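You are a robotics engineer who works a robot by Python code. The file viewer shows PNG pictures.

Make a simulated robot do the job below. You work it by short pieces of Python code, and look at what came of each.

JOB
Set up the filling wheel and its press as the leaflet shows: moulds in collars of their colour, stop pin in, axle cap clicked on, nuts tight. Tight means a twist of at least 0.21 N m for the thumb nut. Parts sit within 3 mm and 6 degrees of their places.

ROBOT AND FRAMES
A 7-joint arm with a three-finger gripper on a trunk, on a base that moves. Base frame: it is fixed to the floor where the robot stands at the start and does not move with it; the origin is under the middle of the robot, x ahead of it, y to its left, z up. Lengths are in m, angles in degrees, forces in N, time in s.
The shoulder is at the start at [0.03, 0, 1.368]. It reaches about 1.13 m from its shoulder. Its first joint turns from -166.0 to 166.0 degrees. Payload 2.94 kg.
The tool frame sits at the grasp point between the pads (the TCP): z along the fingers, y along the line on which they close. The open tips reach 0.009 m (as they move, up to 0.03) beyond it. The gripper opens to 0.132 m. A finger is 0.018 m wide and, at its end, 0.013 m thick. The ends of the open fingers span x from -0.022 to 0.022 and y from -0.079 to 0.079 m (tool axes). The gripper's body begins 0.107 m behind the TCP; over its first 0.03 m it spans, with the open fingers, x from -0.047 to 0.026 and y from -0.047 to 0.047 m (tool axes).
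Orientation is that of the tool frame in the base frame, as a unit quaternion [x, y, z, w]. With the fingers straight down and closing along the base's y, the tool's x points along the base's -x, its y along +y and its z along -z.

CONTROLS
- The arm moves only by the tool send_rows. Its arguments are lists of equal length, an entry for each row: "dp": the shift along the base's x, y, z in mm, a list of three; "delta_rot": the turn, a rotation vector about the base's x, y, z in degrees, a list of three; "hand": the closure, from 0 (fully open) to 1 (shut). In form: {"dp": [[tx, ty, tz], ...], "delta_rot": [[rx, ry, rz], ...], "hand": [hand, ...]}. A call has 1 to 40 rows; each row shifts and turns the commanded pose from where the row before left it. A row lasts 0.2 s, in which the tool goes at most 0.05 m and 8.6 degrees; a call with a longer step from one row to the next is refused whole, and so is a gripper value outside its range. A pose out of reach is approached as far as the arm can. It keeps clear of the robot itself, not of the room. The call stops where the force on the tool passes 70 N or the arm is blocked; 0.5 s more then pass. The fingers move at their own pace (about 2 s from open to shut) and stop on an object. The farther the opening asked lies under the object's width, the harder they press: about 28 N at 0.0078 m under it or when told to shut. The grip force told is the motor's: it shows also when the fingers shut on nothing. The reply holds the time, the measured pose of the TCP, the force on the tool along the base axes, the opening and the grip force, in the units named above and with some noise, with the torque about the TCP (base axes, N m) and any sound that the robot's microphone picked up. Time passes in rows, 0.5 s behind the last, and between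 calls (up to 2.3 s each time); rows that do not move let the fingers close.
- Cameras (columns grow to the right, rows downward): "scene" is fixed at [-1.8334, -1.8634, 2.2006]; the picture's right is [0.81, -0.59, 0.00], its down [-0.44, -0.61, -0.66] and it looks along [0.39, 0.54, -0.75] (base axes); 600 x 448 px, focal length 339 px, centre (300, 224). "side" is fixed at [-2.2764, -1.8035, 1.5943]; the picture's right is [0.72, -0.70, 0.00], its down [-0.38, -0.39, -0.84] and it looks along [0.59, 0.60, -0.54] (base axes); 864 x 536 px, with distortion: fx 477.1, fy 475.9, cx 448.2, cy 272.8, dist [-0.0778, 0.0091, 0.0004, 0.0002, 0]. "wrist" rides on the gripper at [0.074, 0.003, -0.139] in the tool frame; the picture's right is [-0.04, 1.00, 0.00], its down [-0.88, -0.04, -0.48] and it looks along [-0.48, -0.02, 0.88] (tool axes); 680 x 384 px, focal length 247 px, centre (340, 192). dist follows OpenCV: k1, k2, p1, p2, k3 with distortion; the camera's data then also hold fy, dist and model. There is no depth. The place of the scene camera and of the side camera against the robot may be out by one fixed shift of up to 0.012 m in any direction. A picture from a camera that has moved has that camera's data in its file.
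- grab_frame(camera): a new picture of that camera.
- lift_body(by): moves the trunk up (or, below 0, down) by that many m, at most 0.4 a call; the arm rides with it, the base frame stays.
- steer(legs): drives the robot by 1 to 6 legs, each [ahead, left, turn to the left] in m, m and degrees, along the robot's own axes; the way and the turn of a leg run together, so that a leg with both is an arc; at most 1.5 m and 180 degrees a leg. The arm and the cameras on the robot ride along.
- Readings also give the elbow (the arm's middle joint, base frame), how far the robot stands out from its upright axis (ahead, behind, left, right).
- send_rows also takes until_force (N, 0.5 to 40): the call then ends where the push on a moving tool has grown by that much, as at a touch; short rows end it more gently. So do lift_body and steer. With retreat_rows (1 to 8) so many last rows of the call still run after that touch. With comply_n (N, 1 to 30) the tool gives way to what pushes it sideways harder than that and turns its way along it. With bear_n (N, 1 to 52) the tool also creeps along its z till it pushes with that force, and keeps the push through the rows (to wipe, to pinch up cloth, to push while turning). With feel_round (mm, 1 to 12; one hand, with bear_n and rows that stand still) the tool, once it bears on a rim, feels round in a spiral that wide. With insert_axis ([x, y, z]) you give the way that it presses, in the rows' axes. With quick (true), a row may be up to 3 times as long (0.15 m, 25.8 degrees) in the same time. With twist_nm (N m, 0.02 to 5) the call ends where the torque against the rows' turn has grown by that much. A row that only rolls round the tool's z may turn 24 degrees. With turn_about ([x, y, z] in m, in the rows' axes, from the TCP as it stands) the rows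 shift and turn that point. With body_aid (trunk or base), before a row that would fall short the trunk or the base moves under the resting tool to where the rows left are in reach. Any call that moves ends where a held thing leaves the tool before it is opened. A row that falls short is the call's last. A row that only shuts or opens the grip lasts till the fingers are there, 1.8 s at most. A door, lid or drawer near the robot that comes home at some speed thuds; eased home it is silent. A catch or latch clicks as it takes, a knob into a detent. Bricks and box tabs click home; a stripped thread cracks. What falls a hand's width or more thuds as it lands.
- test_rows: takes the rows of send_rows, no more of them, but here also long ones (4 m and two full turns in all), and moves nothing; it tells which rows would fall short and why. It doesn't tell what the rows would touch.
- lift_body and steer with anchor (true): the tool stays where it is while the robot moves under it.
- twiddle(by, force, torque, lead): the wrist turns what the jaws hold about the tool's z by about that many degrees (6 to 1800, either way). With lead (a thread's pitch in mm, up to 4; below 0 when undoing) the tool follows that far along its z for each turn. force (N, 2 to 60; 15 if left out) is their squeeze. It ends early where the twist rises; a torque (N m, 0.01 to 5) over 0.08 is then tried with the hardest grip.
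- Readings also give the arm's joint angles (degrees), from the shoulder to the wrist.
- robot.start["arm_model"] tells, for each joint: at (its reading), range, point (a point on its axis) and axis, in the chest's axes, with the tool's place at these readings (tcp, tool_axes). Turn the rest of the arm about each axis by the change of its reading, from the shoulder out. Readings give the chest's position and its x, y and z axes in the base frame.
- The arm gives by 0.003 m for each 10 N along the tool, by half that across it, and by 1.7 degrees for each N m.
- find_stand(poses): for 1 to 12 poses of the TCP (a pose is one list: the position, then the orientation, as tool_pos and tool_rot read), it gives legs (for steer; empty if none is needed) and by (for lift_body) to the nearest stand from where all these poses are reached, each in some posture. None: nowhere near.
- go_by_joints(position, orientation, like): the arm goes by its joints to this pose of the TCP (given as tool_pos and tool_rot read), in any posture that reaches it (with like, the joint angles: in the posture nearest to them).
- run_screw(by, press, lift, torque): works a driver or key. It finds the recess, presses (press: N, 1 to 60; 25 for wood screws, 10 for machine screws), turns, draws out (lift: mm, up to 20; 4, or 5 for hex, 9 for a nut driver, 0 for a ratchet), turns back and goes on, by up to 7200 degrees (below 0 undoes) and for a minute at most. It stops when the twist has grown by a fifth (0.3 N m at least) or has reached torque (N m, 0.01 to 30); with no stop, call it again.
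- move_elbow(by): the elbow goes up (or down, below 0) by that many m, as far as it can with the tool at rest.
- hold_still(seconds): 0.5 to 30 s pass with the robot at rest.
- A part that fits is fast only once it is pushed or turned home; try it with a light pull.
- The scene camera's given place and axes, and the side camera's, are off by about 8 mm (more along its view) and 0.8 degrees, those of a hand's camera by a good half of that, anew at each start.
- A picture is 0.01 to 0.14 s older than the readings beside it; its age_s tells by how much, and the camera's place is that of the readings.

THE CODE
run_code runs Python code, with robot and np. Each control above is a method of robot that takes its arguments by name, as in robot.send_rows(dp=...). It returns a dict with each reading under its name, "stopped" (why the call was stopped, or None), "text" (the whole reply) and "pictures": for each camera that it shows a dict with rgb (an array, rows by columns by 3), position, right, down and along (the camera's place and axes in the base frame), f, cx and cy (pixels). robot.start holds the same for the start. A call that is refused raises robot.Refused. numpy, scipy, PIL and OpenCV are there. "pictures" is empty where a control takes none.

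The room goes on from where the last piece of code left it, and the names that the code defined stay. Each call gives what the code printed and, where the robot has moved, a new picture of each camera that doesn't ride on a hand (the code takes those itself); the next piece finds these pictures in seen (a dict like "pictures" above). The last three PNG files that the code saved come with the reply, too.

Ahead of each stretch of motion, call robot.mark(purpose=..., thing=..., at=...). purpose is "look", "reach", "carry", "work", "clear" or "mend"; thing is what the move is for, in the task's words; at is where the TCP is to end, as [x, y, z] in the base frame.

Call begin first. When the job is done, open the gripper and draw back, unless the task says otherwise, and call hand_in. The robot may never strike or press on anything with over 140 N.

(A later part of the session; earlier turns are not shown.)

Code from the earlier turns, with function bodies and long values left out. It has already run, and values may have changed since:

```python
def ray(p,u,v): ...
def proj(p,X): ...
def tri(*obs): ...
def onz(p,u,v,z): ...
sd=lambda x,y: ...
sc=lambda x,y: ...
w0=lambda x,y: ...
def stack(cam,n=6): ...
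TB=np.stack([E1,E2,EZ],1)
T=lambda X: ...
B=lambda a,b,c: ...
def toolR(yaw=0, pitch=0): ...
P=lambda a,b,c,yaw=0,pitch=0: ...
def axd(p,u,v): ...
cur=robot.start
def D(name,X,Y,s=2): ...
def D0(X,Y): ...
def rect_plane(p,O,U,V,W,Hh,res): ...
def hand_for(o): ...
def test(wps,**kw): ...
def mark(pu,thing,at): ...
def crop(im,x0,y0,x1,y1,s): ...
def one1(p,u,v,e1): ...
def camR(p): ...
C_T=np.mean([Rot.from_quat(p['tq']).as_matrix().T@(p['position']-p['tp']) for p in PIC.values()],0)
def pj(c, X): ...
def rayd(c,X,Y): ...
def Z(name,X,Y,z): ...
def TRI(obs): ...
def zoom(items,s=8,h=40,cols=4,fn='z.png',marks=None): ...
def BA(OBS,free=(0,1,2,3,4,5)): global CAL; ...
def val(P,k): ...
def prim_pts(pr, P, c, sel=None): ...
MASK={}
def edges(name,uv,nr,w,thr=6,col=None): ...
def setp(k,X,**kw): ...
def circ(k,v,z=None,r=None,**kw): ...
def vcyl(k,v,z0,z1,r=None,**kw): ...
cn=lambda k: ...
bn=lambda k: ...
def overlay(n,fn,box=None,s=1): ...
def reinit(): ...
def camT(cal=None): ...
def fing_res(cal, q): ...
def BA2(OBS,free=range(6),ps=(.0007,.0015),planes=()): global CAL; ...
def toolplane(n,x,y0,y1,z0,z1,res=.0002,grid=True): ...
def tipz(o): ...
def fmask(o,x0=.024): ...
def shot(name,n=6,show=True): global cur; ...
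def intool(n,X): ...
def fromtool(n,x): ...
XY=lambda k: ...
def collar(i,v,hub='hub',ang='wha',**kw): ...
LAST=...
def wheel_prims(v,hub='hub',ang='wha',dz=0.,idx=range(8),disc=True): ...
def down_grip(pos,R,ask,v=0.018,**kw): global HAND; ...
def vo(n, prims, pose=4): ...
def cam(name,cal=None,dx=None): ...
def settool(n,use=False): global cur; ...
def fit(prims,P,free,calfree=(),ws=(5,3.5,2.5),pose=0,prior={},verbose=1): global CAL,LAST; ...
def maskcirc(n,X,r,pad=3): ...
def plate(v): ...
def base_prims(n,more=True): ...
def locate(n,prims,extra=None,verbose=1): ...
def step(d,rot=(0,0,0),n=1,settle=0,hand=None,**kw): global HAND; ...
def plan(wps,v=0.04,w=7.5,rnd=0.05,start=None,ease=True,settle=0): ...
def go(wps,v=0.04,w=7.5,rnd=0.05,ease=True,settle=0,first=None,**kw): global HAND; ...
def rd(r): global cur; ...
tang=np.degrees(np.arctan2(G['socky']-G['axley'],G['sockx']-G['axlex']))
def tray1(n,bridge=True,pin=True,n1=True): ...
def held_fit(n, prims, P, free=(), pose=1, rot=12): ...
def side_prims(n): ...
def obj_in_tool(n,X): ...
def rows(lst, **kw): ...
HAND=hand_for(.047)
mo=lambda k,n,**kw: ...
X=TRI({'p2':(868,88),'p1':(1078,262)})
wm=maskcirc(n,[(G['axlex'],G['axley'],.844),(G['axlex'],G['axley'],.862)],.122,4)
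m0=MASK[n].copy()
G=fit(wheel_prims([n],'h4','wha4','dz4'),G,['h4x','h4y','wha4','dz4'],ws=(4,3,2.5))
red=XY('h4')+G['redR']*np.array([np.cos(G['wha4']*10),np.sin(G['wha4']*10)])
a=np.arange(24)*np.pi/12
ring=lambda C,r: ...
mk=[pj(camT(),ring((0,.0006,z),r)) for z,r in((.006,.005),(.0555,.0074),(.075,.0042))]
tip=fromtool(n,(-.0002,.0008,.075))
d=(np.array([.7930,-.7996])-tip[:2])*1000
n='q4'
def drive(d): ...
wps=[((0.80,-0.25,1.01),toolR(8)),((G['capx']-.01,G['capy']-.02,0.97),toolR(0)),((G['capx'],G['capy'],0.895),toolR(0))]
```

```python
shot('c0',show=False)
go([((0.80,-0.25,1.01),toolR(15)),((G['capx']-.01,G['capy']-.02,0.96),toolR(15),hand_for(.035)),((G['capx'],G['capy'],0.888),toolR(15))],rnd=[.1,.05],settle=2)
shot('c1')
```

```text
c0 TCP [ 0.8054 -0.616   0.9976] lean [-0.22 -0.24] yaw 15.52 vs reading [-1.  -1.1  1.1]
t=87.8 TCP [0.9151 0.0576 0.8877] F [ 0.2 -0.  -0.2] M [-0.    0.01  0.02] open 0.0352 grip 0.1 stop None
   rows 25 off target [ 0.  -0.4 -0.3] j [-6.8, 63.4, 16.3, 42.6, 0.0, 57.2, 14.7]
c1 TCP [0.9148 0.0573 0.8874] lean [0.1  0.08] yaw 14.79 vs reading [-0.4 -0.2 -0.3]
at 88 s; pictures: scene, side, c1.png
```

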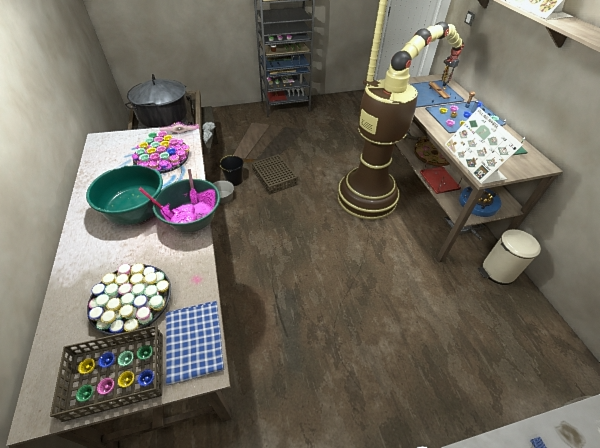

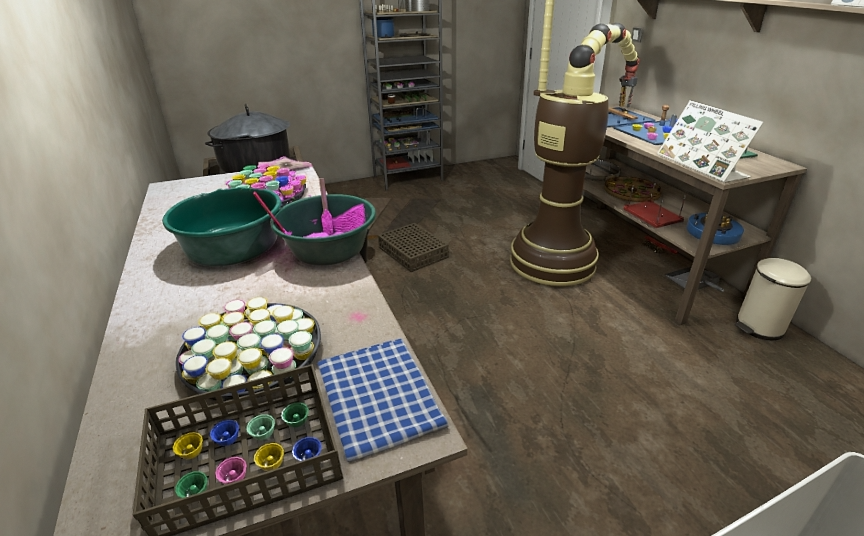

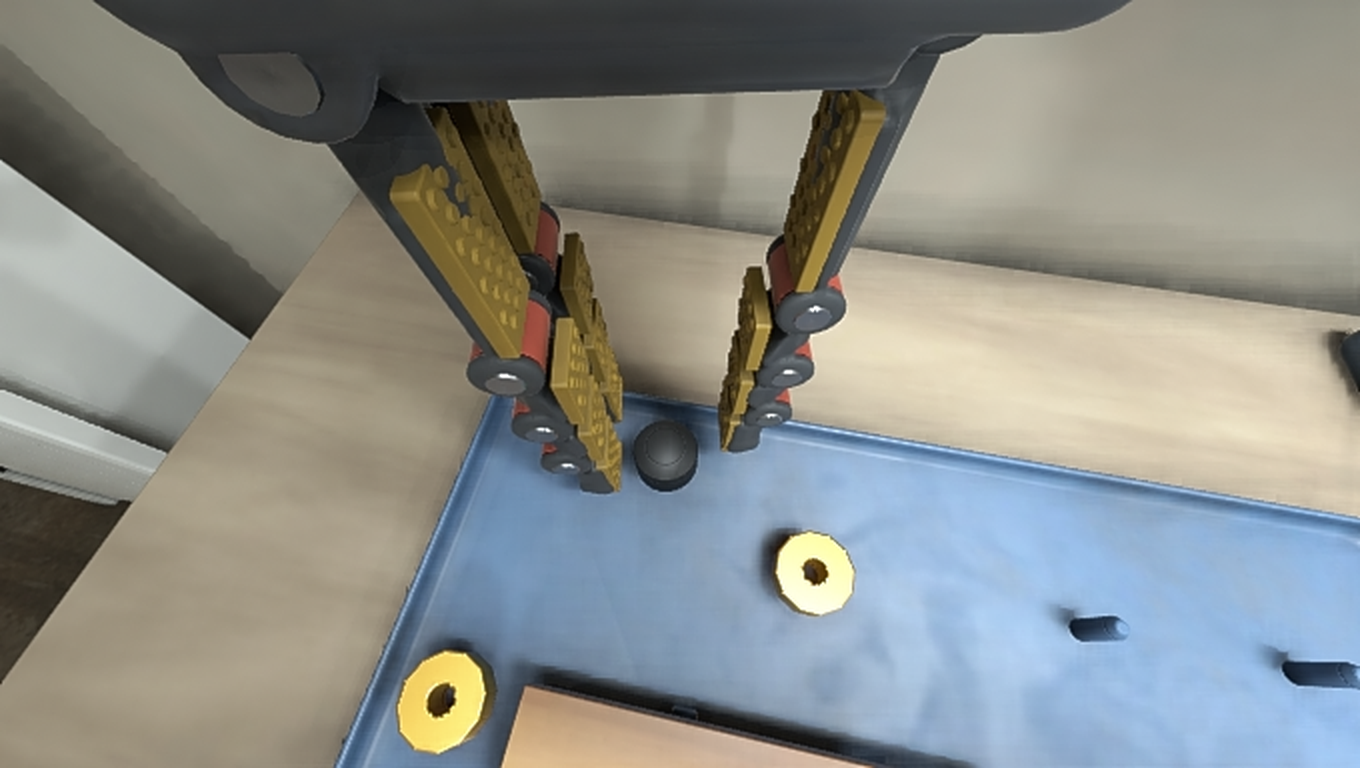

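```python
n='c1'
setp('n1',TRI({'p5':(642,265),'s1':(664,208),'c1':(815.5,572),'s2':(660,150)}));setp('n2',TRI({'p5':(514,222),'w1':(738,133),'c1':(441,701)}));G['n1r']=.0138
X=TRI({'p5':(633,208),'s1':(716,132),'c1':(665,450)});setp('cap',X);print(X);G['capb']=.8235;G['capz']=X[2]-.001
pr=[circ('n1',['p5','s1','c1','s2'],side='far',n=24),circ('n1',['p5','s1','c1','s2'],r='n1ri',n=10),circ('n2',['p5','w1','c1'],z='n1z',r='n1r',side='far',n=24),circ('n2',['p5','w1','c1'],z='n1z',r='n1ri',n=10),
 circ('cap',['p5','s1','c1'],z='capb',side='near',lim=.1,n=24),circ('cap',['p5','s1','c1'],side='far',lim=.1,n=24),dict(t='line',id='brF',a=bn('b2'),b=bn('b3'),v=['c1'],rng=(.7,.98))]+tray1('p5',n1=False)+tray1('s1',n1=False)+tray1('w1',n1=False)
G=fit(pr,G,['n1x','n1y','n1z','n1r','n1ri','n2x','n2y','capx','capy','capz','capb','capr'],pose=1,ws=(4,3,2.5));settool(n,True)
print('rim',Z(n,800,423,.832),Z(n,640,396,.832),Z(n,800,436,.8235),'left rim',Z(n,380,660,.832),Z(n,410,600,.8235),'bridge corner',Z(n,526,686,G['brz']))
zoom([(n,665,455),('s1',716,142),(n,815,572),(n,445,701)],s=7,h=25,cols=4,marks=LAST)
```

```text
[0.9147 0.0596 0.8386]
n1x=0.8815(0.1) n1y=-0.0030(0.2) n1z=0.8391(0.2) n1r=0.0134(0.1) n1ri=0.0041(0.1) n2x=0.8175(0.1) n2y=0.1094(0.2) capx=0.9149(0.1) capy=0.0592(0.2) capz=0.8382(0.3) capb=0.8242(0.3) capr=0.0129(0.1)
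points 464, rms 0.41
{'c1': [0.15, -0.51, 1.57, -0.01, -0.02, 0.01], 'p5': [-0.15, -0.04, -0.03, -0.01, 0.01, 0.01], 's1': [-0.32, -0.63, 0.43, 0.0, 0.01, 0.09], 's2': [-0.15, -0.01, 0.01, 0.0, 0.0, 0.0], 'w1': [0.63, 0.73, -0.48, 0.0, 0.01, 0.01]}
c1 located TCP [0.915  0.0567 0.8889] lean [0.11 0.07] yaw 14.80
rim [0.941  0.0069 0.832 ] [0.9391 0.0766 0.832 ] [0.939  0.005  0.8235] left rim [0.8223 0.1378 0.832 ] [0.8416 0.141  0.8235] bridge corner [0.8275 0.0824 0.8474]
at 88 s; pictures: z.png
```

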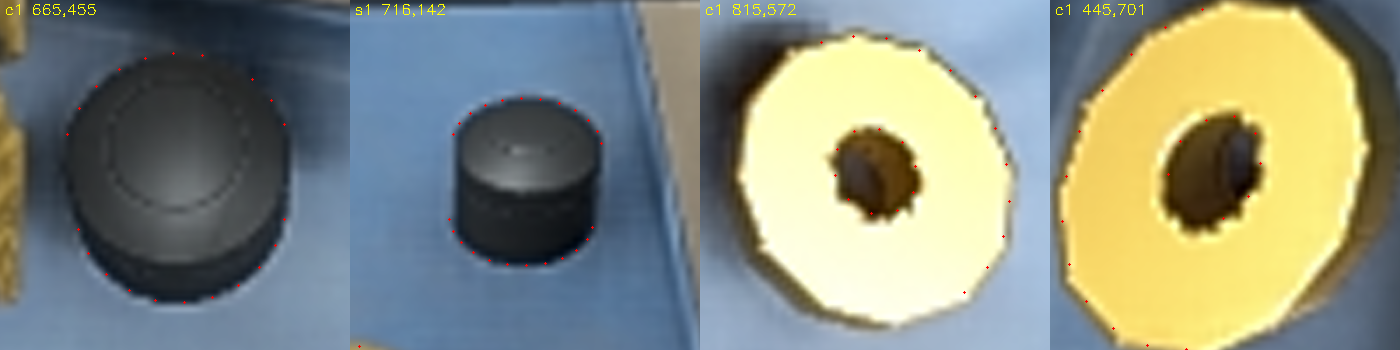

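```python
mark('reach','axle cap',(G['capx'],G['capy'],0.858))
down_grip((G['capx']+.0003,G['capy'],0.858),toolR(15),0.015,v=.016)
shot('c2',show=False);n='c2'
locate(n,[circ('n1',[n],side='far',n=24),circ('n1',[n],r='n1ri',n=10),circ('n2',[n],z='n1z',r='n1r',side='far',n=24),circ('n2',[n],z='n1z',r='n1ri',n=10),dict(t='line',id='brF',a=bn('b2'),b=bn('b3'),v=[n],rng=(.7,.98))])
G['hx'],G['hy']=XY('cap');MASK[n]=0*MASK[n]
G=fit([circ('h',[n],z='capb',r='capr',side='near',lim=.4,n=32),circ('h',[n],z='capz',r='capr',side='far',lim=.4,n=32)],G,['hx','hy'],verbose=2)
capT=intool(n,[G['hx'],G['hy'],G['capb']]);print('cap bottom in tool',capT)
zoom([(n,668,425)],s=10,h=40,cols=1,marks=LAST)
```

```text
t=89.7 TCP [0.9168 0.0606 0.8564] F [0.  0.1 0.1] M [ 0.   -0.03 -0.02] open 0.0256 grip 25.6 stop None
c2 TCP [0.9171 0.0594 0.8563] lean [-0.08 -0.19] yaw 15.39 vs reading [-0.2 -1.2 -0.1]
points 50, rms 1.00
{'c2': [0.26, -0.3, -0.16, 0.02, 0.02, -0.05]}
c2 located TCP [0.9173 0.0591 0.8561] lean [-0.1  -0.17] yaw 15.34
hx=0.9154(0.1) hy=0.0588(0.1)
h/c2:12:0.35 h/c2:11:0.75
cap bottom in tool [0.0018 0.0003 0.0318]
at 90 s; pictures: scene, side, z.png
```

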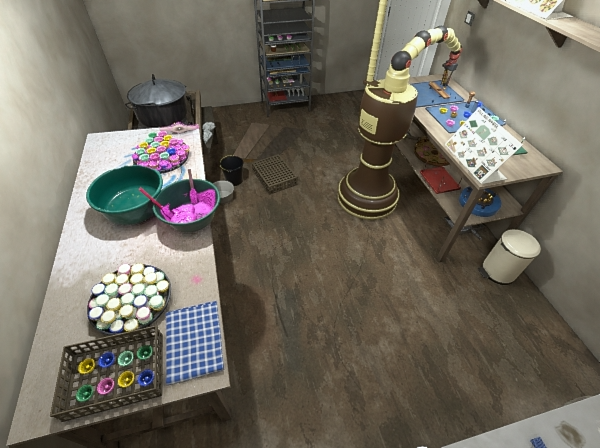

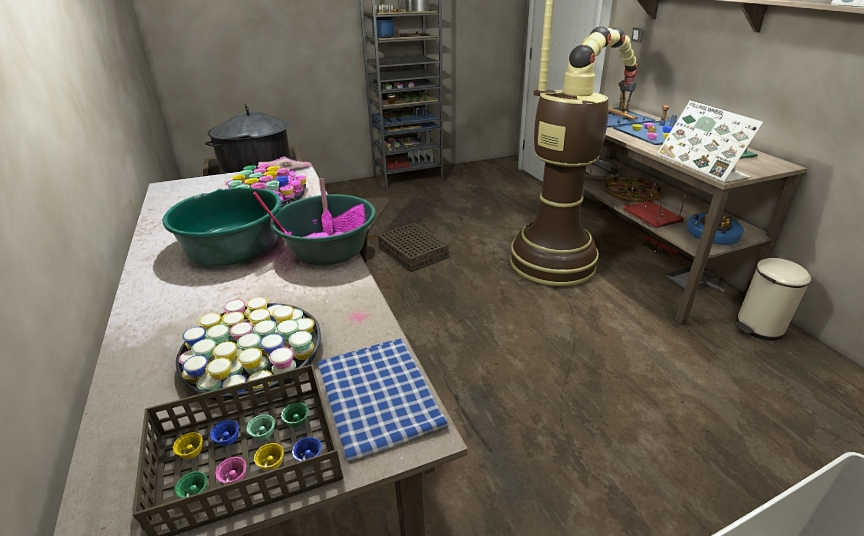

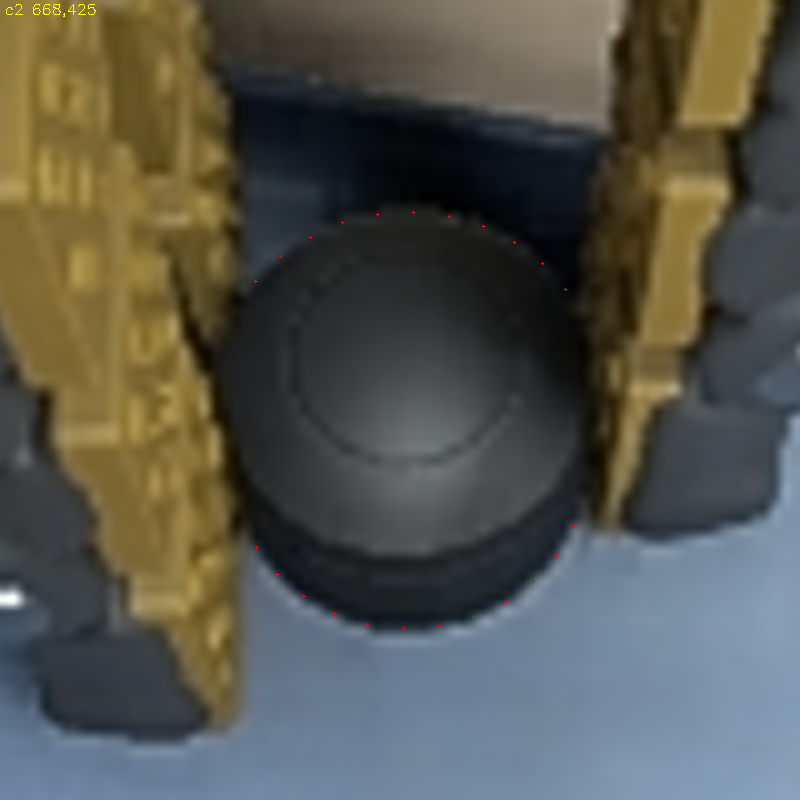

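```python
mark('carry','axle cap',(G['axlex']+.0018,G['axley'],0.94))
go([((0.915,0.057,0.96),toolR(15)),((0.82,-0.02,1.01),toolR(10))],rnd=.05)
drive((0.0,-0.122))
go([((0.80,-0.45,1.01),toolR(5)),((G['axlex']+.0018,G['axley'],1.0),toolR(0)),((G['axlex']+.0018,G['axley'],0.942),toolR(0))],rnd=[.15,.04],settle=3)
shot('c3')
```

```text
t=92.2 TCP [ 0.8177 -0.0184  1.0095] F [ 0.5 -1.  -1. ] M [ 0.01 -0.01 -0.01] open 0.0256 grip 24.9 stop None
   rows 10 off target [-2.3  1.6 -0.5] j [-5.3, 32.6, 26.7, 70.6, -0.2, 49.7, 18.3]
t=93.9 TCP [ 0.8161 -0.1412  1.0105] F [-0.1 -0.6 -0.2] M [-0.01  0.03  0.01] open 0.0256 grip 25.8 stop None
   robot [ 0.19   -0.4755  0.    ] 0.4
t=99.6 TCP [ 0.838  -0.7996  0.9397] F [ 0.4  0.2 -0.1] M [-0.01 -0.01  0.  ] open 0.0256 grip 25.8 stop None
   rows 25 off target [ 1.6  1.7 -2.3] j [51.4, 41.5, 26.6, 64.4, -0.2, 47.4, -28.5]
c3 TCP [ 0.8376 -0.802   0.9398] lean [-0.34 -0.07] yaw 0.18 vs reading [-1.3 -2.   0.1]
at 100 s; pictures: scene, side, c3.png
```

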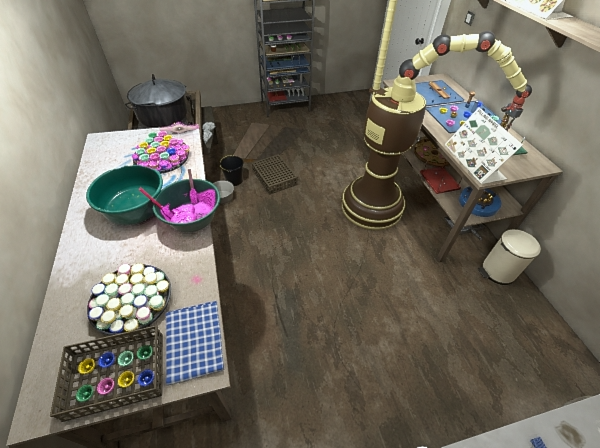

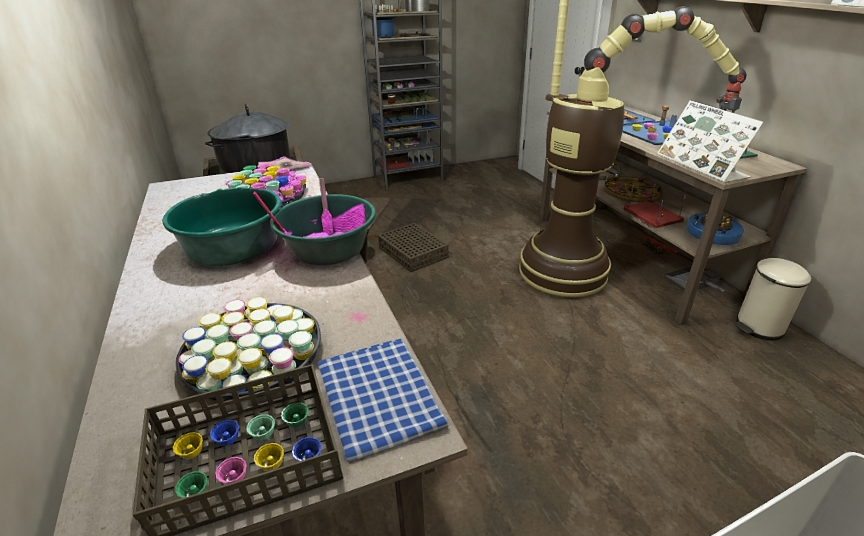

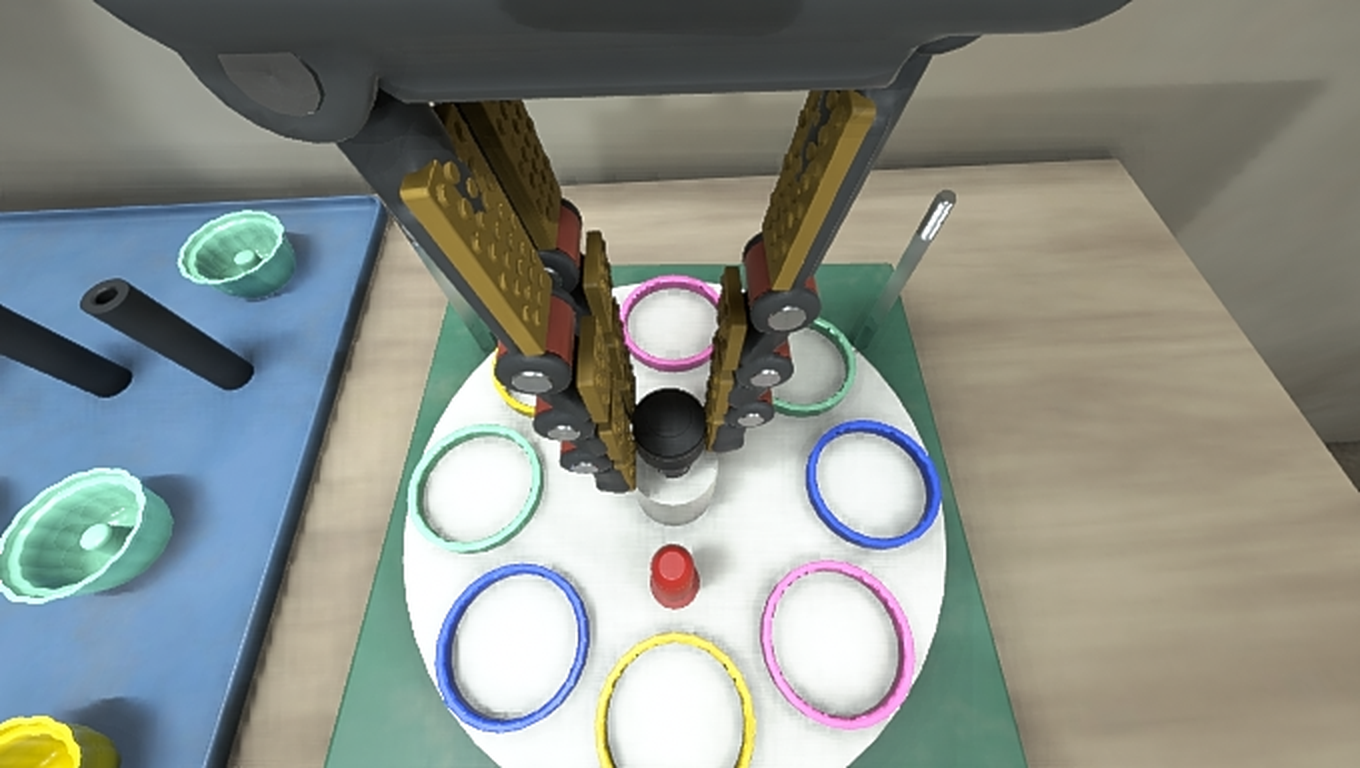

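```python
n='c3'
wm=maskcirc(n,[(G['axlex'],G['axley'],.844),(G['axlex'],G['axley'],.862)],.122,4)
locate(n,[dict(p,n=40) for p in plate([n])]+[vcyl('pR',[n],.85,.93)]+side_prims(n),wm)
G=fit(wheel_prims([n],'h4','wha4','dz4')[:-2]+wheel_prims([n],'h4','wha4','dz4')[-1:],G,['h4x','h4y','wha4','dz4'],ws=(4,3,2.5))
X=fromtool(n,capT);G['hx'],G['hy']=X[:2];G['hb']=X[2];G['ht']=X[2]+G['capz']-G['capb'];m0=MASK[n];MASK[n]=0*m0
G=fit([circ('h',[n],z='hb',r='capr',side='near',lim=.4,n=32),circ('h',[n],z='ht',r='capr',side='far',lim=.4,n=32)],G,['hx','hy'],verbose=2);MASK[n]=m0
print(intool(n,[G['hx'],G['hy'],G['hb']]),'axle-cap',XY('axle')-XY('h'),G['hb'])
LAST[n].append(pj(cam(n),ring((G['axlex'],G['axley'],G['hubz']+G['dz4']),.0069)));LAST[n].append(pj(cam(n),ring((G['axlex'],G['axley'],G['hubz']+G['dz4']),.0175)))
zoom([(n,672,460)],s=10,h=40,cols=1,marks=LAST)
```

```text
points 79, rms 0.46
{'c3': [0.6, 0.89, 0.33, 0.02, -0.03, 0.01]}
c3 located TCP [ 0.8382 -0.801   0.9401] lean [-0.31 -0.05] yaw 0.18
h4x=0.8338(0.0) h4y=-0.8017(0.0) wha4=0.3111(0.0) dz4=0.0223(0.1)
points 315, rms 0.54
hx=0.8361(0.1) hy=-0.8008(0.1)
h/c3:12:0.56 h/c3:12:0.52
[0.002  0.0003 0.0319] axle-cap [-0.0015 -0.0005] 0.9083069467780283
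at 100 s; pictures: z.png
```

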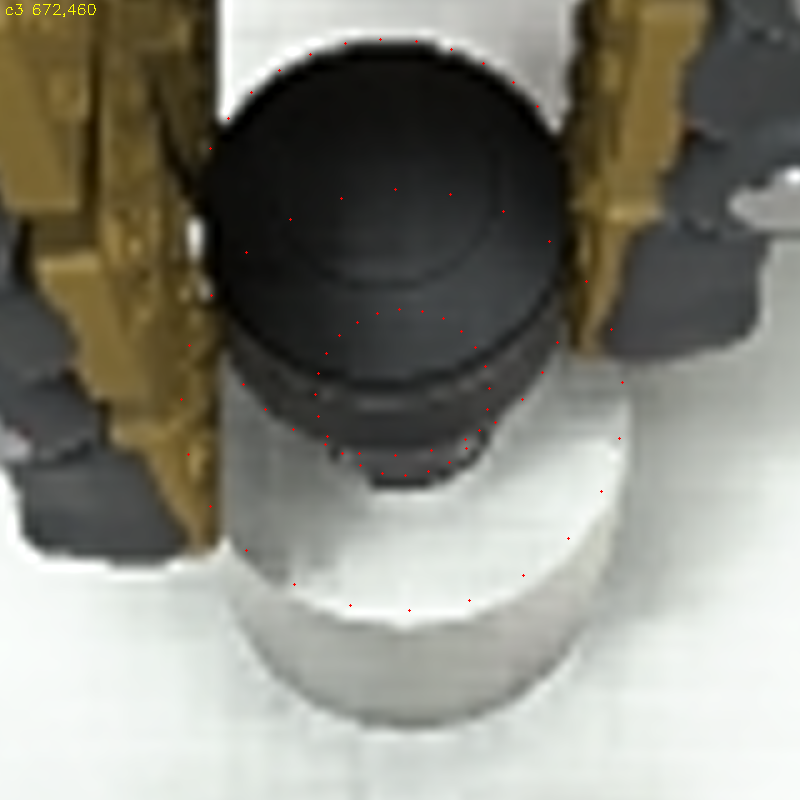

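```python
mark('work','axle cap',(0.8362,-0.802,0.921))
rows([((-1.9,-0.8,-7),2),((0,0,0),1)])
def loc_base(n,extra=None,wheel=True,side=True,verbose=1):
    wm=maskcirc(n,[(G['axlex'],G['axley'],.844),(G['axlex'],G['axley'],.862)],.122,4)
    pr=[dict(p,n=40) for p in plate([n])]+[vcyl('pR',[n],.85,.93)]+(side_prims(n) if side else [])
    locate(n,pr,wm if extra is None else wm|extra,verbose)
shot('c4',show=False);n='c4';loc_base(n)
X=fromtool(n,(.0019,.0003,.0319));print('cap bottom',X)
d=np.array([.8342,-.8016])-X[:2];print(d)
zoom([('c3',672,460),(n,672,460)],s=8,h=40,cols=2)
```

```text
t=100.3 TCP [ 0.8355 -0.802   0.9347] F [-0.1 -0.2 -0.5] M [ 0.02 -0.   -0.02] open 0.0256 grip 25.6 stop None
c4 TCP [ 0.8345 -0.8033  0.9341] lean [-0.25  0.06] yaw 0.23 vs reading [-1.4 -0.9 -0.6]
points 77, rms 0.34
{'c4': [1.18, 0.26, -0.33, -0.03, -0.02, -0.0]}
c4 located TCP [ 0.8357 -0.8032  0.9338] lean [-0.23  0.03] yaw 0.23
cap bottom [ 0.8337 -0.8029  0.9019]
[0.0005 0.0013]
at 100 s; pictures: scene, side, z.png
```

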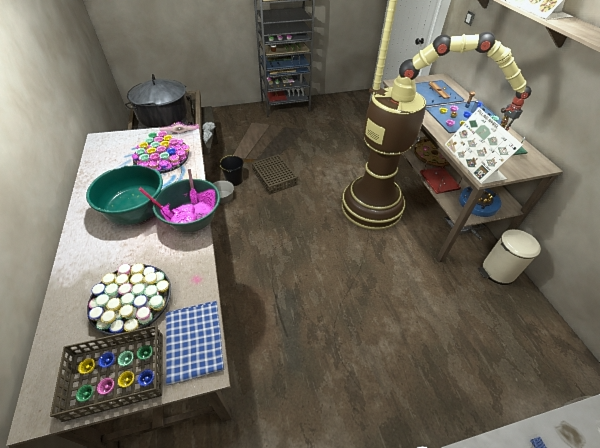

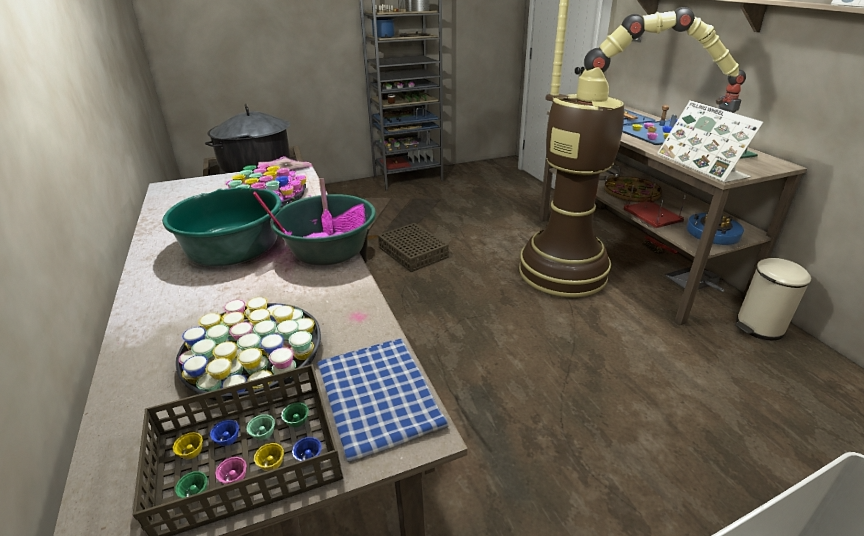

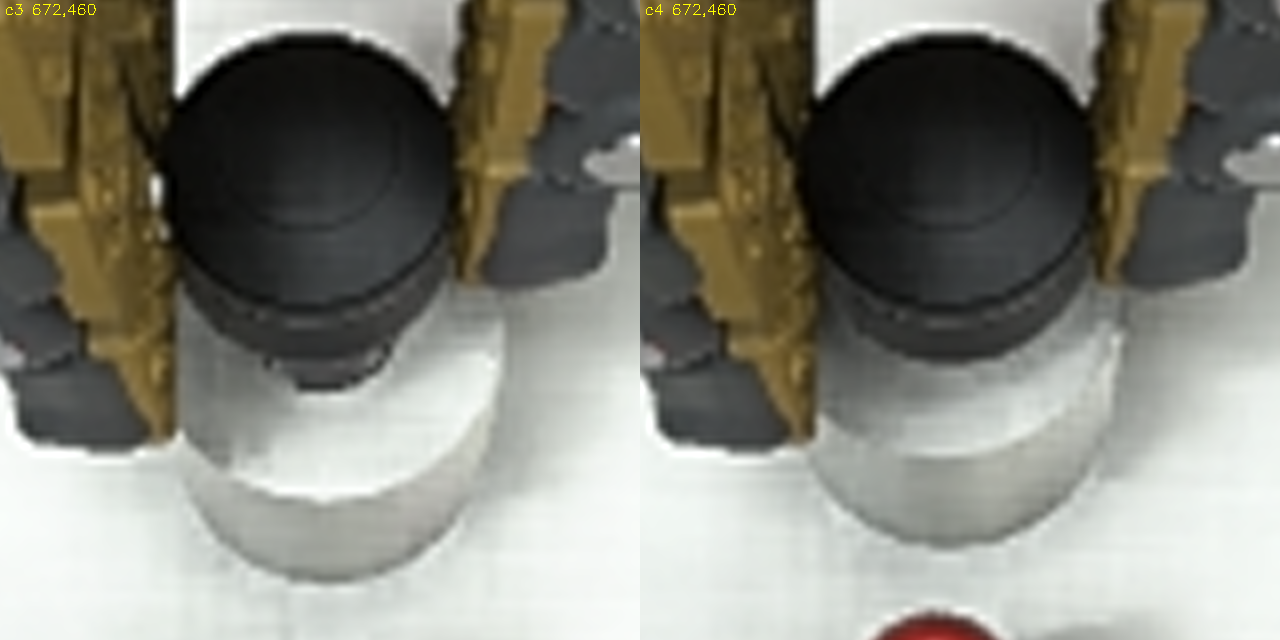

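```python
rows([((0.5,1.2,-1.5),1),((0,0,-20),12)],until_force=22)
print(cur['text'])
shot('c5',show=False);n='c5';loc_base(n);print('cap bottom if unslipped',fromtool(n,(.0019,.0003,.0319)))
zoom([('c4',672,450),(n,672,450)],s=8,h=40,cols=2)
```

```text
t=103.7 TCP [ 0.8367 -0.8018  0.9217] F [-2.1  0.9  1.5] M [-0.06 -0.    0.01] open 0.0252 grip 25.4 stop stopped in row 13: the force on the tool changed by as much as was asked; the commanded pose now lies on the row's line, as far along as the tool got
   ['heard: snap']
clock: 103.7
tool_pos: [0.4643, -1.0618, 0.9217]
tool_rot: [0.195, 0.981, 0.0, -0.002]
ft_force: [-1.6, 1.6, 1.5]
moment: [-0.06, 0.02, 0.01]
opening: 0.0252
grip_force: 25.4
joint angles: [51.5, 42.9, 27.1, 63.9, -0.3, 46.2, -28.5]
elbow: [0.2569, -0.8065, 1.4498]
joints allow a turn about the tool's z of: [200.0, -140.0]
trunk travel left (down, up): [-0.313, 0.227]
robot x, y, heading: [-0.0072, -0.5118, 0.4]
stands out: [0.537, 0.283, 0.27, 0.62]
chest position: [-0.0053, -0.5155, 1.2482]
chest axes: [[1.0, 0.0074, -0.0036], [-0.0073, 1.0, 0.0032], [0.0036, -0.0032, 1.0]]
heard: snap
stopped in row 13: the force on the tool changed by as much as was asked; the commanded pose now lies on the row's line, as far along as the tool got
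c5 TCP [ 0.8353 -0.803   0.9223] lean [-0.31 -0.02] yaw 0.17 vs reading [-1.7 -0.6  0.6]
points 79, rms 0.39
{'c5': [0.55, 0.75, -0.98, 0.09, -0.03, 0.08]}
c5 located TCP [ 0.8359 -0.802   0.9214] lean [-0.27  0.07] yaw 0.25
cap bottom if unslipped [ 0.8339 -0.8016  0.8895]
at 104 s; pictures: scene, side, z.png
```

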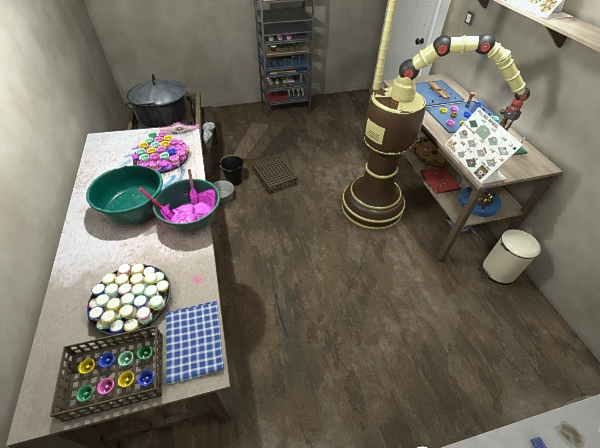

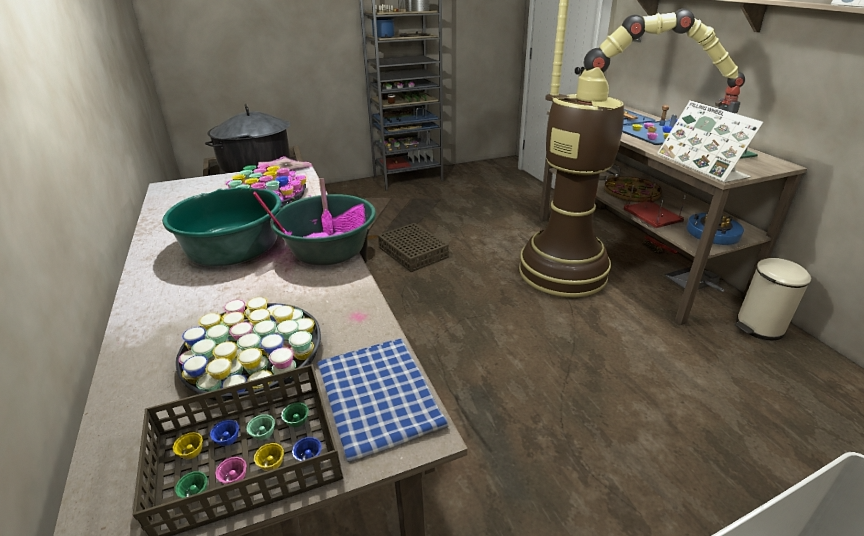

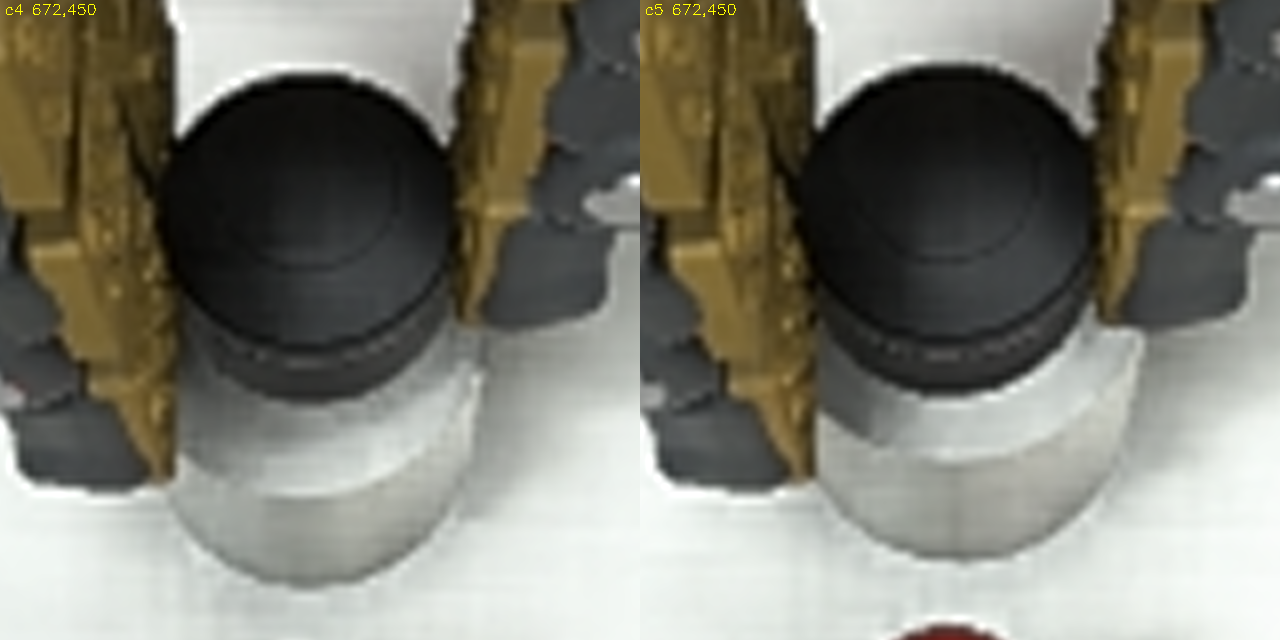

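```python
mark('work','axle cap',(0.836,-0.802,0.923))
rows([((0.2,-0.1,2.2),2),((0,0,0),3)])
shot('c6',show=False);n='c6';loc_base(n)
zoom([('c5',672,450),(n,672,450)],s=8,h=40,cols=2)
```

```text
t=104.8 TCP [ 0.8367 -0.8017  0.9217] F [-0.1 -3.7 -4. ] M [-0.08 -0.02  0.03] open 0.0252 grip 24.8 stop None
c6 TCP [ 0.8354 -0.803   0.9223] lean [-0.26 -0.08] yaw 0.17 vs reading [-1.7 -0.6  0.6]
points 76, rms 0.35
{'c6': [0.49, 0.82, -0.95, 0.09, -0.04, 0.08]}
c6 located TCP [ 0.8359 -0.8018  0.9214] lean [-0.22  0.01] yaw 0.25
at 105 s; pictures: scene, side, z.png
```

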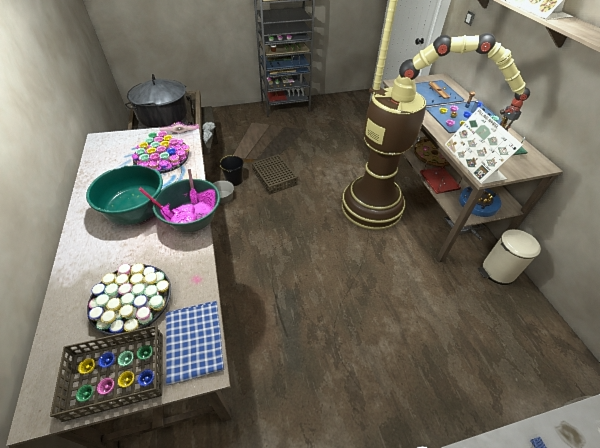

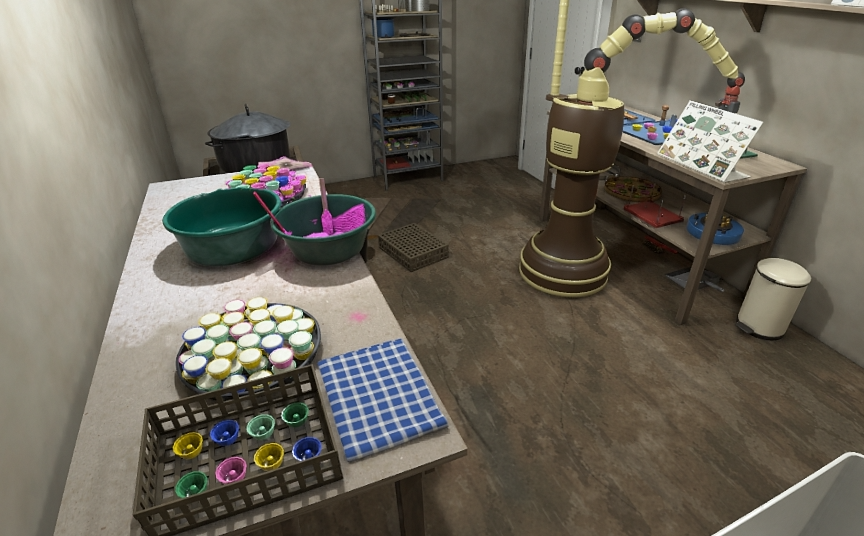

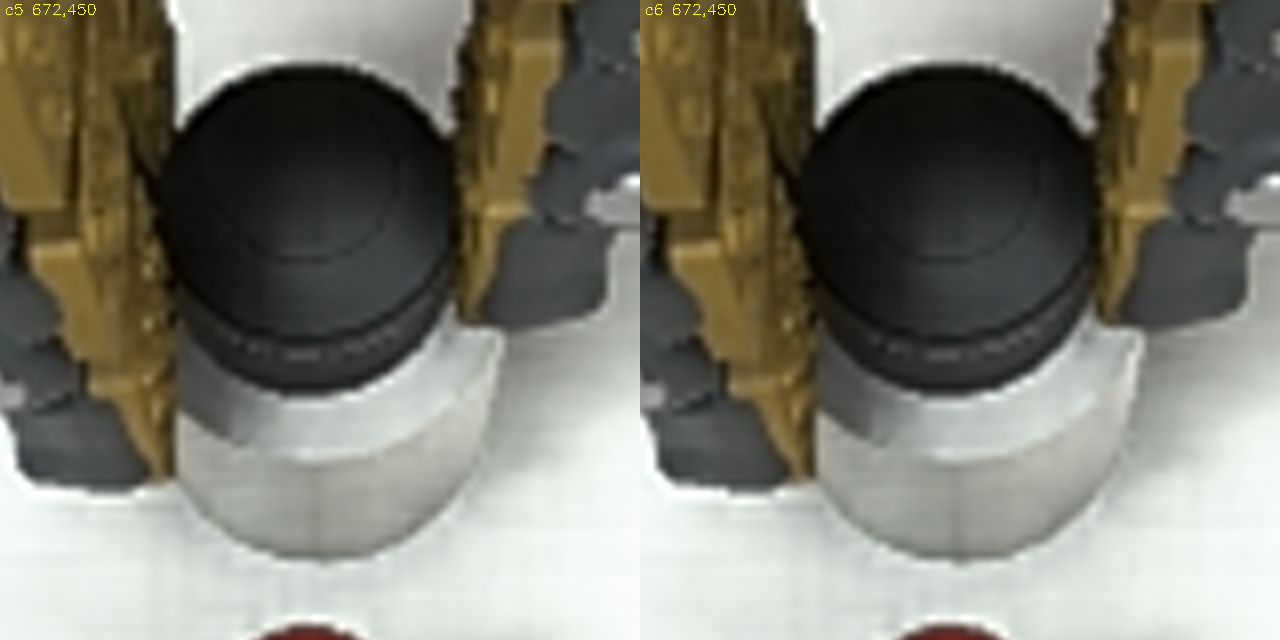

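```python
def hand_boxes(o):
    tz=tipz(o);h=o/2;bx=[]
    for xs,sg in(((-.022,.022),1),((-.009,.009),-1)):
        bx.append((xs,sorted((sg*h,sg*(h+.013))),(tz-.021,tz)));bx.append(((xs[0]-.002,xs[1]+.002),sorted((sg*h,sg*(h+.021))),(tz-.09,tz-.021)))
    bx.append(((-.05,.03),(-.05,.05),(-.14,-.1)));return bx
def clear(pos,yaw,o,obst):
    R=TB.T@toolR(yaw).as_matrix();best=(9,None)
    for name,x,y,r,top in obst:
        q=R.T@(np.array([x,y,top])-np.array(pos))
        for xs,ys,zs in hand_boxes(o):
            dxy=np.hypot(max(xs[0]-q[0],q[0]-xs[1],0),max(ys[0]-q[1],q[1]-ys[1],0))-r;dz=q[2]-zs[1]
            d=np.hypot(max(dxy,0),max(dz,0)) if max(dxy,dz)>0 else dxy
            if d<best[0]: best=(d,name)
    c=np.array(pos)+R@C_T;dl=np.hypot(c[0]-.655,max(c[1]+.735,0))
    return best[0],best[1],dl
G['wha4']=np.radians(178.0)/10;G['h4x'],G['h4y'],G['dz4']=.8339,-.8015,.0227
colxy=lambda i:XY('h4')+G['whR']*np.array([np.cos(G['wha4']*10+i*np.pi/4),np.sin(G['wha4']*10+i*np.pi/4)])
u=(XY('axle')-XY('sock'));u/=np.linalg.norm(u);d=XY('pR')-XY('axle');PL=XY('axle')+2*(d@u)*u-d;G['pLx'],G['pLy']=PL;print('left post by symmetry',PL,np.linalg.norm(PL-XY('pR')))
OB=[('pin',*XY('sock'),.0075,.904),('hub',*XY('axle'),.0175,.907),('pR',*XY('pR'),.004,.941),('pL',*PL,.004,.941)]
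PLAN=[('yel2',0),('yel1',5),('mint1',3),('pink1',1),('blue1',7),('pink2',4),('blue2',2),('mint2',6)]
ob=list(OB);left=[k for k,_ in PLAN]
for k,i in PLAN:
    print(k,i,colxy(i),' '.join('%d:%d/%d'%(y,c[0]*1000,c[2]*1000) for y in range(-100,141,10) for c in[clear((*colxy(i),.8985),y,.068,ob)] if c[0]>.005 and c[2]>.04))
    ob.append(('m%d'%i,*colxy(i),.03,.881));left.remove(k)
    o2=[(m,*XY(m),.03,.851) for m in left]+[('bush',*XY('bu'),.025,.855),('slA',*XY('slA'),.01,.898),('slB',*XY('slB'),.01,.898),('spr',*XY('spr'),.016,.905),('pl',*XY('pl'),.022,.942)]
    print('    pick',' '.join('%d:%d'%(y,c[0]*1000) for y in range(-60,101,20) for c in[clear((*XY(k),.868),y,.07,o2)]))
```

```text
left post by symmetry [ 0.9287 -0.6962] 0.2169996543672198
yel2 0 [ 0.7447 -0.7984] 120:7/122 130:13/133 140:19/143
    pick -60:15 -40:17 -20:31 0:37 20:21 40:11 60:13 80:13 100:11
yel1 5 [ 0.8992 -0.7406] -100:23/269 -90:16/257 -80:10/245 10:8/170 20:15/173 30:21/177 40:29/184 50:36/193 60:43/203 70:37/214 80:29/227 90:20/239 100:13/252 110:11/265 120:8/277
    pick -60:12 -40:21 -20:36 0:18 20:9 40:9 60:13 80:15 100:15
mint1 3 [ 0.8948 -0.8668] -100:13/256 -90:19/244 -80:26/231 -70:34/218 -60:41/206 -50:43/195 -40:37/185 -30:31/177 -20:25/171 -10:18/167 0:10/165 60:12/198 70:11/210 80:16/222 90:24/235 100:33/248 110:40/260 120:40/273 130:33/284 140:25/293
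    pick -60:27 -40:12 -20:9 0:11 20:9 40:13 60:29 80:29 100:30
pink1 1 [ 0.7686 -0.8624] -100:19/130 -90:21/117 -80:14/105 -70:12/92 -60:10/80 80:6/96 90:13/109 100:20/122 110:19/134 120:16/146 130:13/157 140:6/167
    pick -60:44 -40:49 -20:44 0:50 20:66 40:81 60:91 80:75 100:58
blue1 7 [ 0.773  -0.7362] -100:16/152 -90:23/142 -80:17/131 -70:9/119 40:8/58 50:16/67 60:16/77 70:20/88 80:17/100 90:10/113
    pick -60:29 -40:24 -20:30 0:22 20:24 40:24 60:20 80:25 100:21
pink2 4 [ 0.9231 -0.8046] -100:15/285 -90:16/272 -80:15/259 -70:9/246 80:6/250 90:10/263
    pick -60:20 -40:14 -20:14 0:21 20:38 40:54 60:54 80:40 100:24
blue2 2 [ 0.8308 -0.8907] -10:6/103 0:10/101
    pick -60:24 -40:35 -20:44 0:45 20:33 40:16 60:7 80:11 100:8
mint2 6 [ 0.837  -0.7123] -20:12/125 -10:15/116 0:16/111 10:15/109 20:9/110
    pick -60:15 -40:32 -20:48 0:45 20:31 40:31 60:14 80:8 100:12
at 105 s; pictures: none, as the robot has not moved
```

```python
LEFT=[k for k,_ in PLAN];DONE=[]
def pick_clear(k,y,o=.07):
    o2=[(m,*XY(m),.03,.851) for m in LEFT if m!=k]+[('bush',*XY('bu'),.025,.855),('slA',*XY('slA'),.01,.898),('slB',*XY('slB'),.01,.898),('spr',*XY('spr'),.016,.905),('pl',*XY('pl'),.022,.942)]
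    return clear((*XY(k),.868),y,o,o2)[0]
def place_clear(i,y): return clear((*colxy(i),.8985),y,.068,OB+[('m%d'%j,*colxy(j),.03,.881) for j in DONE])
for k,i in PLAN:
    print(k,'pick',' '.join('%d:%d'%(y,pick_clear(k,y)*1000) for y in range(-150,1,15)));print('   place',' '.join('%d:%d'%(y,place_clear(i,y)[0]*1000) for y in range(-180,1,10)));LEFT.remove(k);DONE.append(i)
LEFT=[k for k,_ in PLAN];DONE=[]
mark('clear','axle cap',(0.83,-0.80,0.99))
r=rd(robot.send_rows(dp=[[0,0,-1.2],[0,0,0]],delta_rot=[[0,0,0]]*2,hand=[HAND,hand_for(.04)]));HAND=hand_for(.04)
k='yel2';mark('reach','yellow mould',(*XY(k),0.868))
go([((0.832,-0.80,0.99),toolR(-5)),((G[k+'x']+.01,G[k+'y']-.03,0.985),toolR(-85),hand_for(.07)),((*XY(k),0.897),toolR(-105))],rnd=[.04,.06],w=7.8,settle=1)
shot('m1')
```

```text
yel2 pick -150:25 -135:16 -120:13 -105:13 -90:15 -75:18 -60:15 -45:15 -30:23 -15:36 0:37
   place -180:33 -170:26 -160:19 -150:11 -140:5 -130:-1 -120:-7 -110:-7 -100:-7 -90:-7 -80:-7 -70:-7 -60:-5 -50:0 -40:7 -30:14 -20:21 -10:28 0:35
yel1 pick -150:9 -135:8 -120:6 -105:12 -90:15 -75:14 -60:12 -45:17 -30:29 -15:31 0:18
   place -180:14 -170:21 -160:28 -150:34 -140:40 -130:45 -120:38 -110:31 -100:23 -90:16 -80:10 -70:3 -60:-4 -50:-4 -40:-4 -30:-4 -20:-4 -10:-4 0:1
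mint1 pick -150:16 -135:28 -120:24 -105:29 -90:28 -75:24 -60:27 -45:14 -30:9 -15:10 0:11
   place -180:-2 -170:-4 -160:-4 -150:-4 -140:-4 -130:-4 -120:0 -110:6 -100:13 -90:19 -80:26 -70:34 -60:41 -50:43 -40:37 -30:31 -20:25 -10:18 0:10
pink1 pick -150:87 -135:88 -120:78 -105:67 -90:54 -75:45 -60:44 -45:49 -30:46 -15:44 0:50
   place -180:-7 -170:-9 -160:-8 -150:-9 -140:-7 -130:-2 -120:4 -110:12 -100:19 -90:21 -80:14 -70:12 -60:10 -50:1 -40:1 -30:0 -20:-7 -10:-12 0:-12
blue1 pick -150:26 -135:25 -120:26 -105:24 -90:24 -75:25 -60:29 -45:25 -30:25 -15:30 0:22
   place -180:-13 -170:-10 -160:-4 -150:2 -140:0 -130:4 -120:13 -110:12 -100:16 -90:23 -80:17 -70:9 -60:1 -50:-4 -40:-9 -30:-8 -20:-8 -10:-9 0:-5
pink2 pick -150:35 -135:45 -120:55 -105:56 -90:46 -75:32 -60:20 -45:14 -30:15 -15:14 0:21
   place -180:-13 -170:-10 -160:-8 -150:-9 -140:-7 -130:-2 -120:4 -110:12 -100:15 -90:16 -80:15 -70:9 -60:1 -50:-4 -40:-9 -30:-8 -20:-8 -10:-12 0:-12
blue2 pick -150:26 -135:24 -120:13 -105:11 -90:11 -75:13 -60:24 -45:32 -30:39 -15:45 0:45
   place -180:16 -170:15 -160:9 -150:1 -140:-4 -130:-9 -120:-8 -110:-8 -100:-12 -90:-12 -80:-9 -70:-8 -60:-9 -50:-12 -40:-12 -30:-7 -20:0 -10:6 0:10
mint2 pick -150:35 -135:32 -120:27 -105:15 -90:11 -75:11 -60:15 -45:27 -30:41 -15:51 0:45
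   place -180:10 -170:4 -160:-3 -150:-10 -140:-13 -130:-11 -120:-8 -110:-8 -100:-10 -90:-13 -80:-10 -70:-8 -60:-9 -50:-7 -40:-2 -30:4 -20:12 -10:15 0:16
t=105.9 TCP [ 0.836  -0.8003  0.923 ] F [-0.4  0.3 -0.8] M [ 0.04 -0.01  0.  ] open 0.0406 grip 0.1 stop None
t=109.8 TCP [ 0.7257 -0.555   0.8966] F [ 0.2 -0.8  1.1] M [0.02 0.02 0.04] open 0.0693 grip 0.1 stop None
   rows 19 off target [-0.8 -0.8 -0.4] j [33.1, 21.1, 41.6, 91.7, -0.5, 25.1, 95.4]
m1 TCP [ 0.7242 -0.5534  0.8959] lean [ 0.2  -0.21] yaw -105.12 vs reading [-0.8  2.1 -0.7]
at 110 s; pictures: scene, side, m1.png
```

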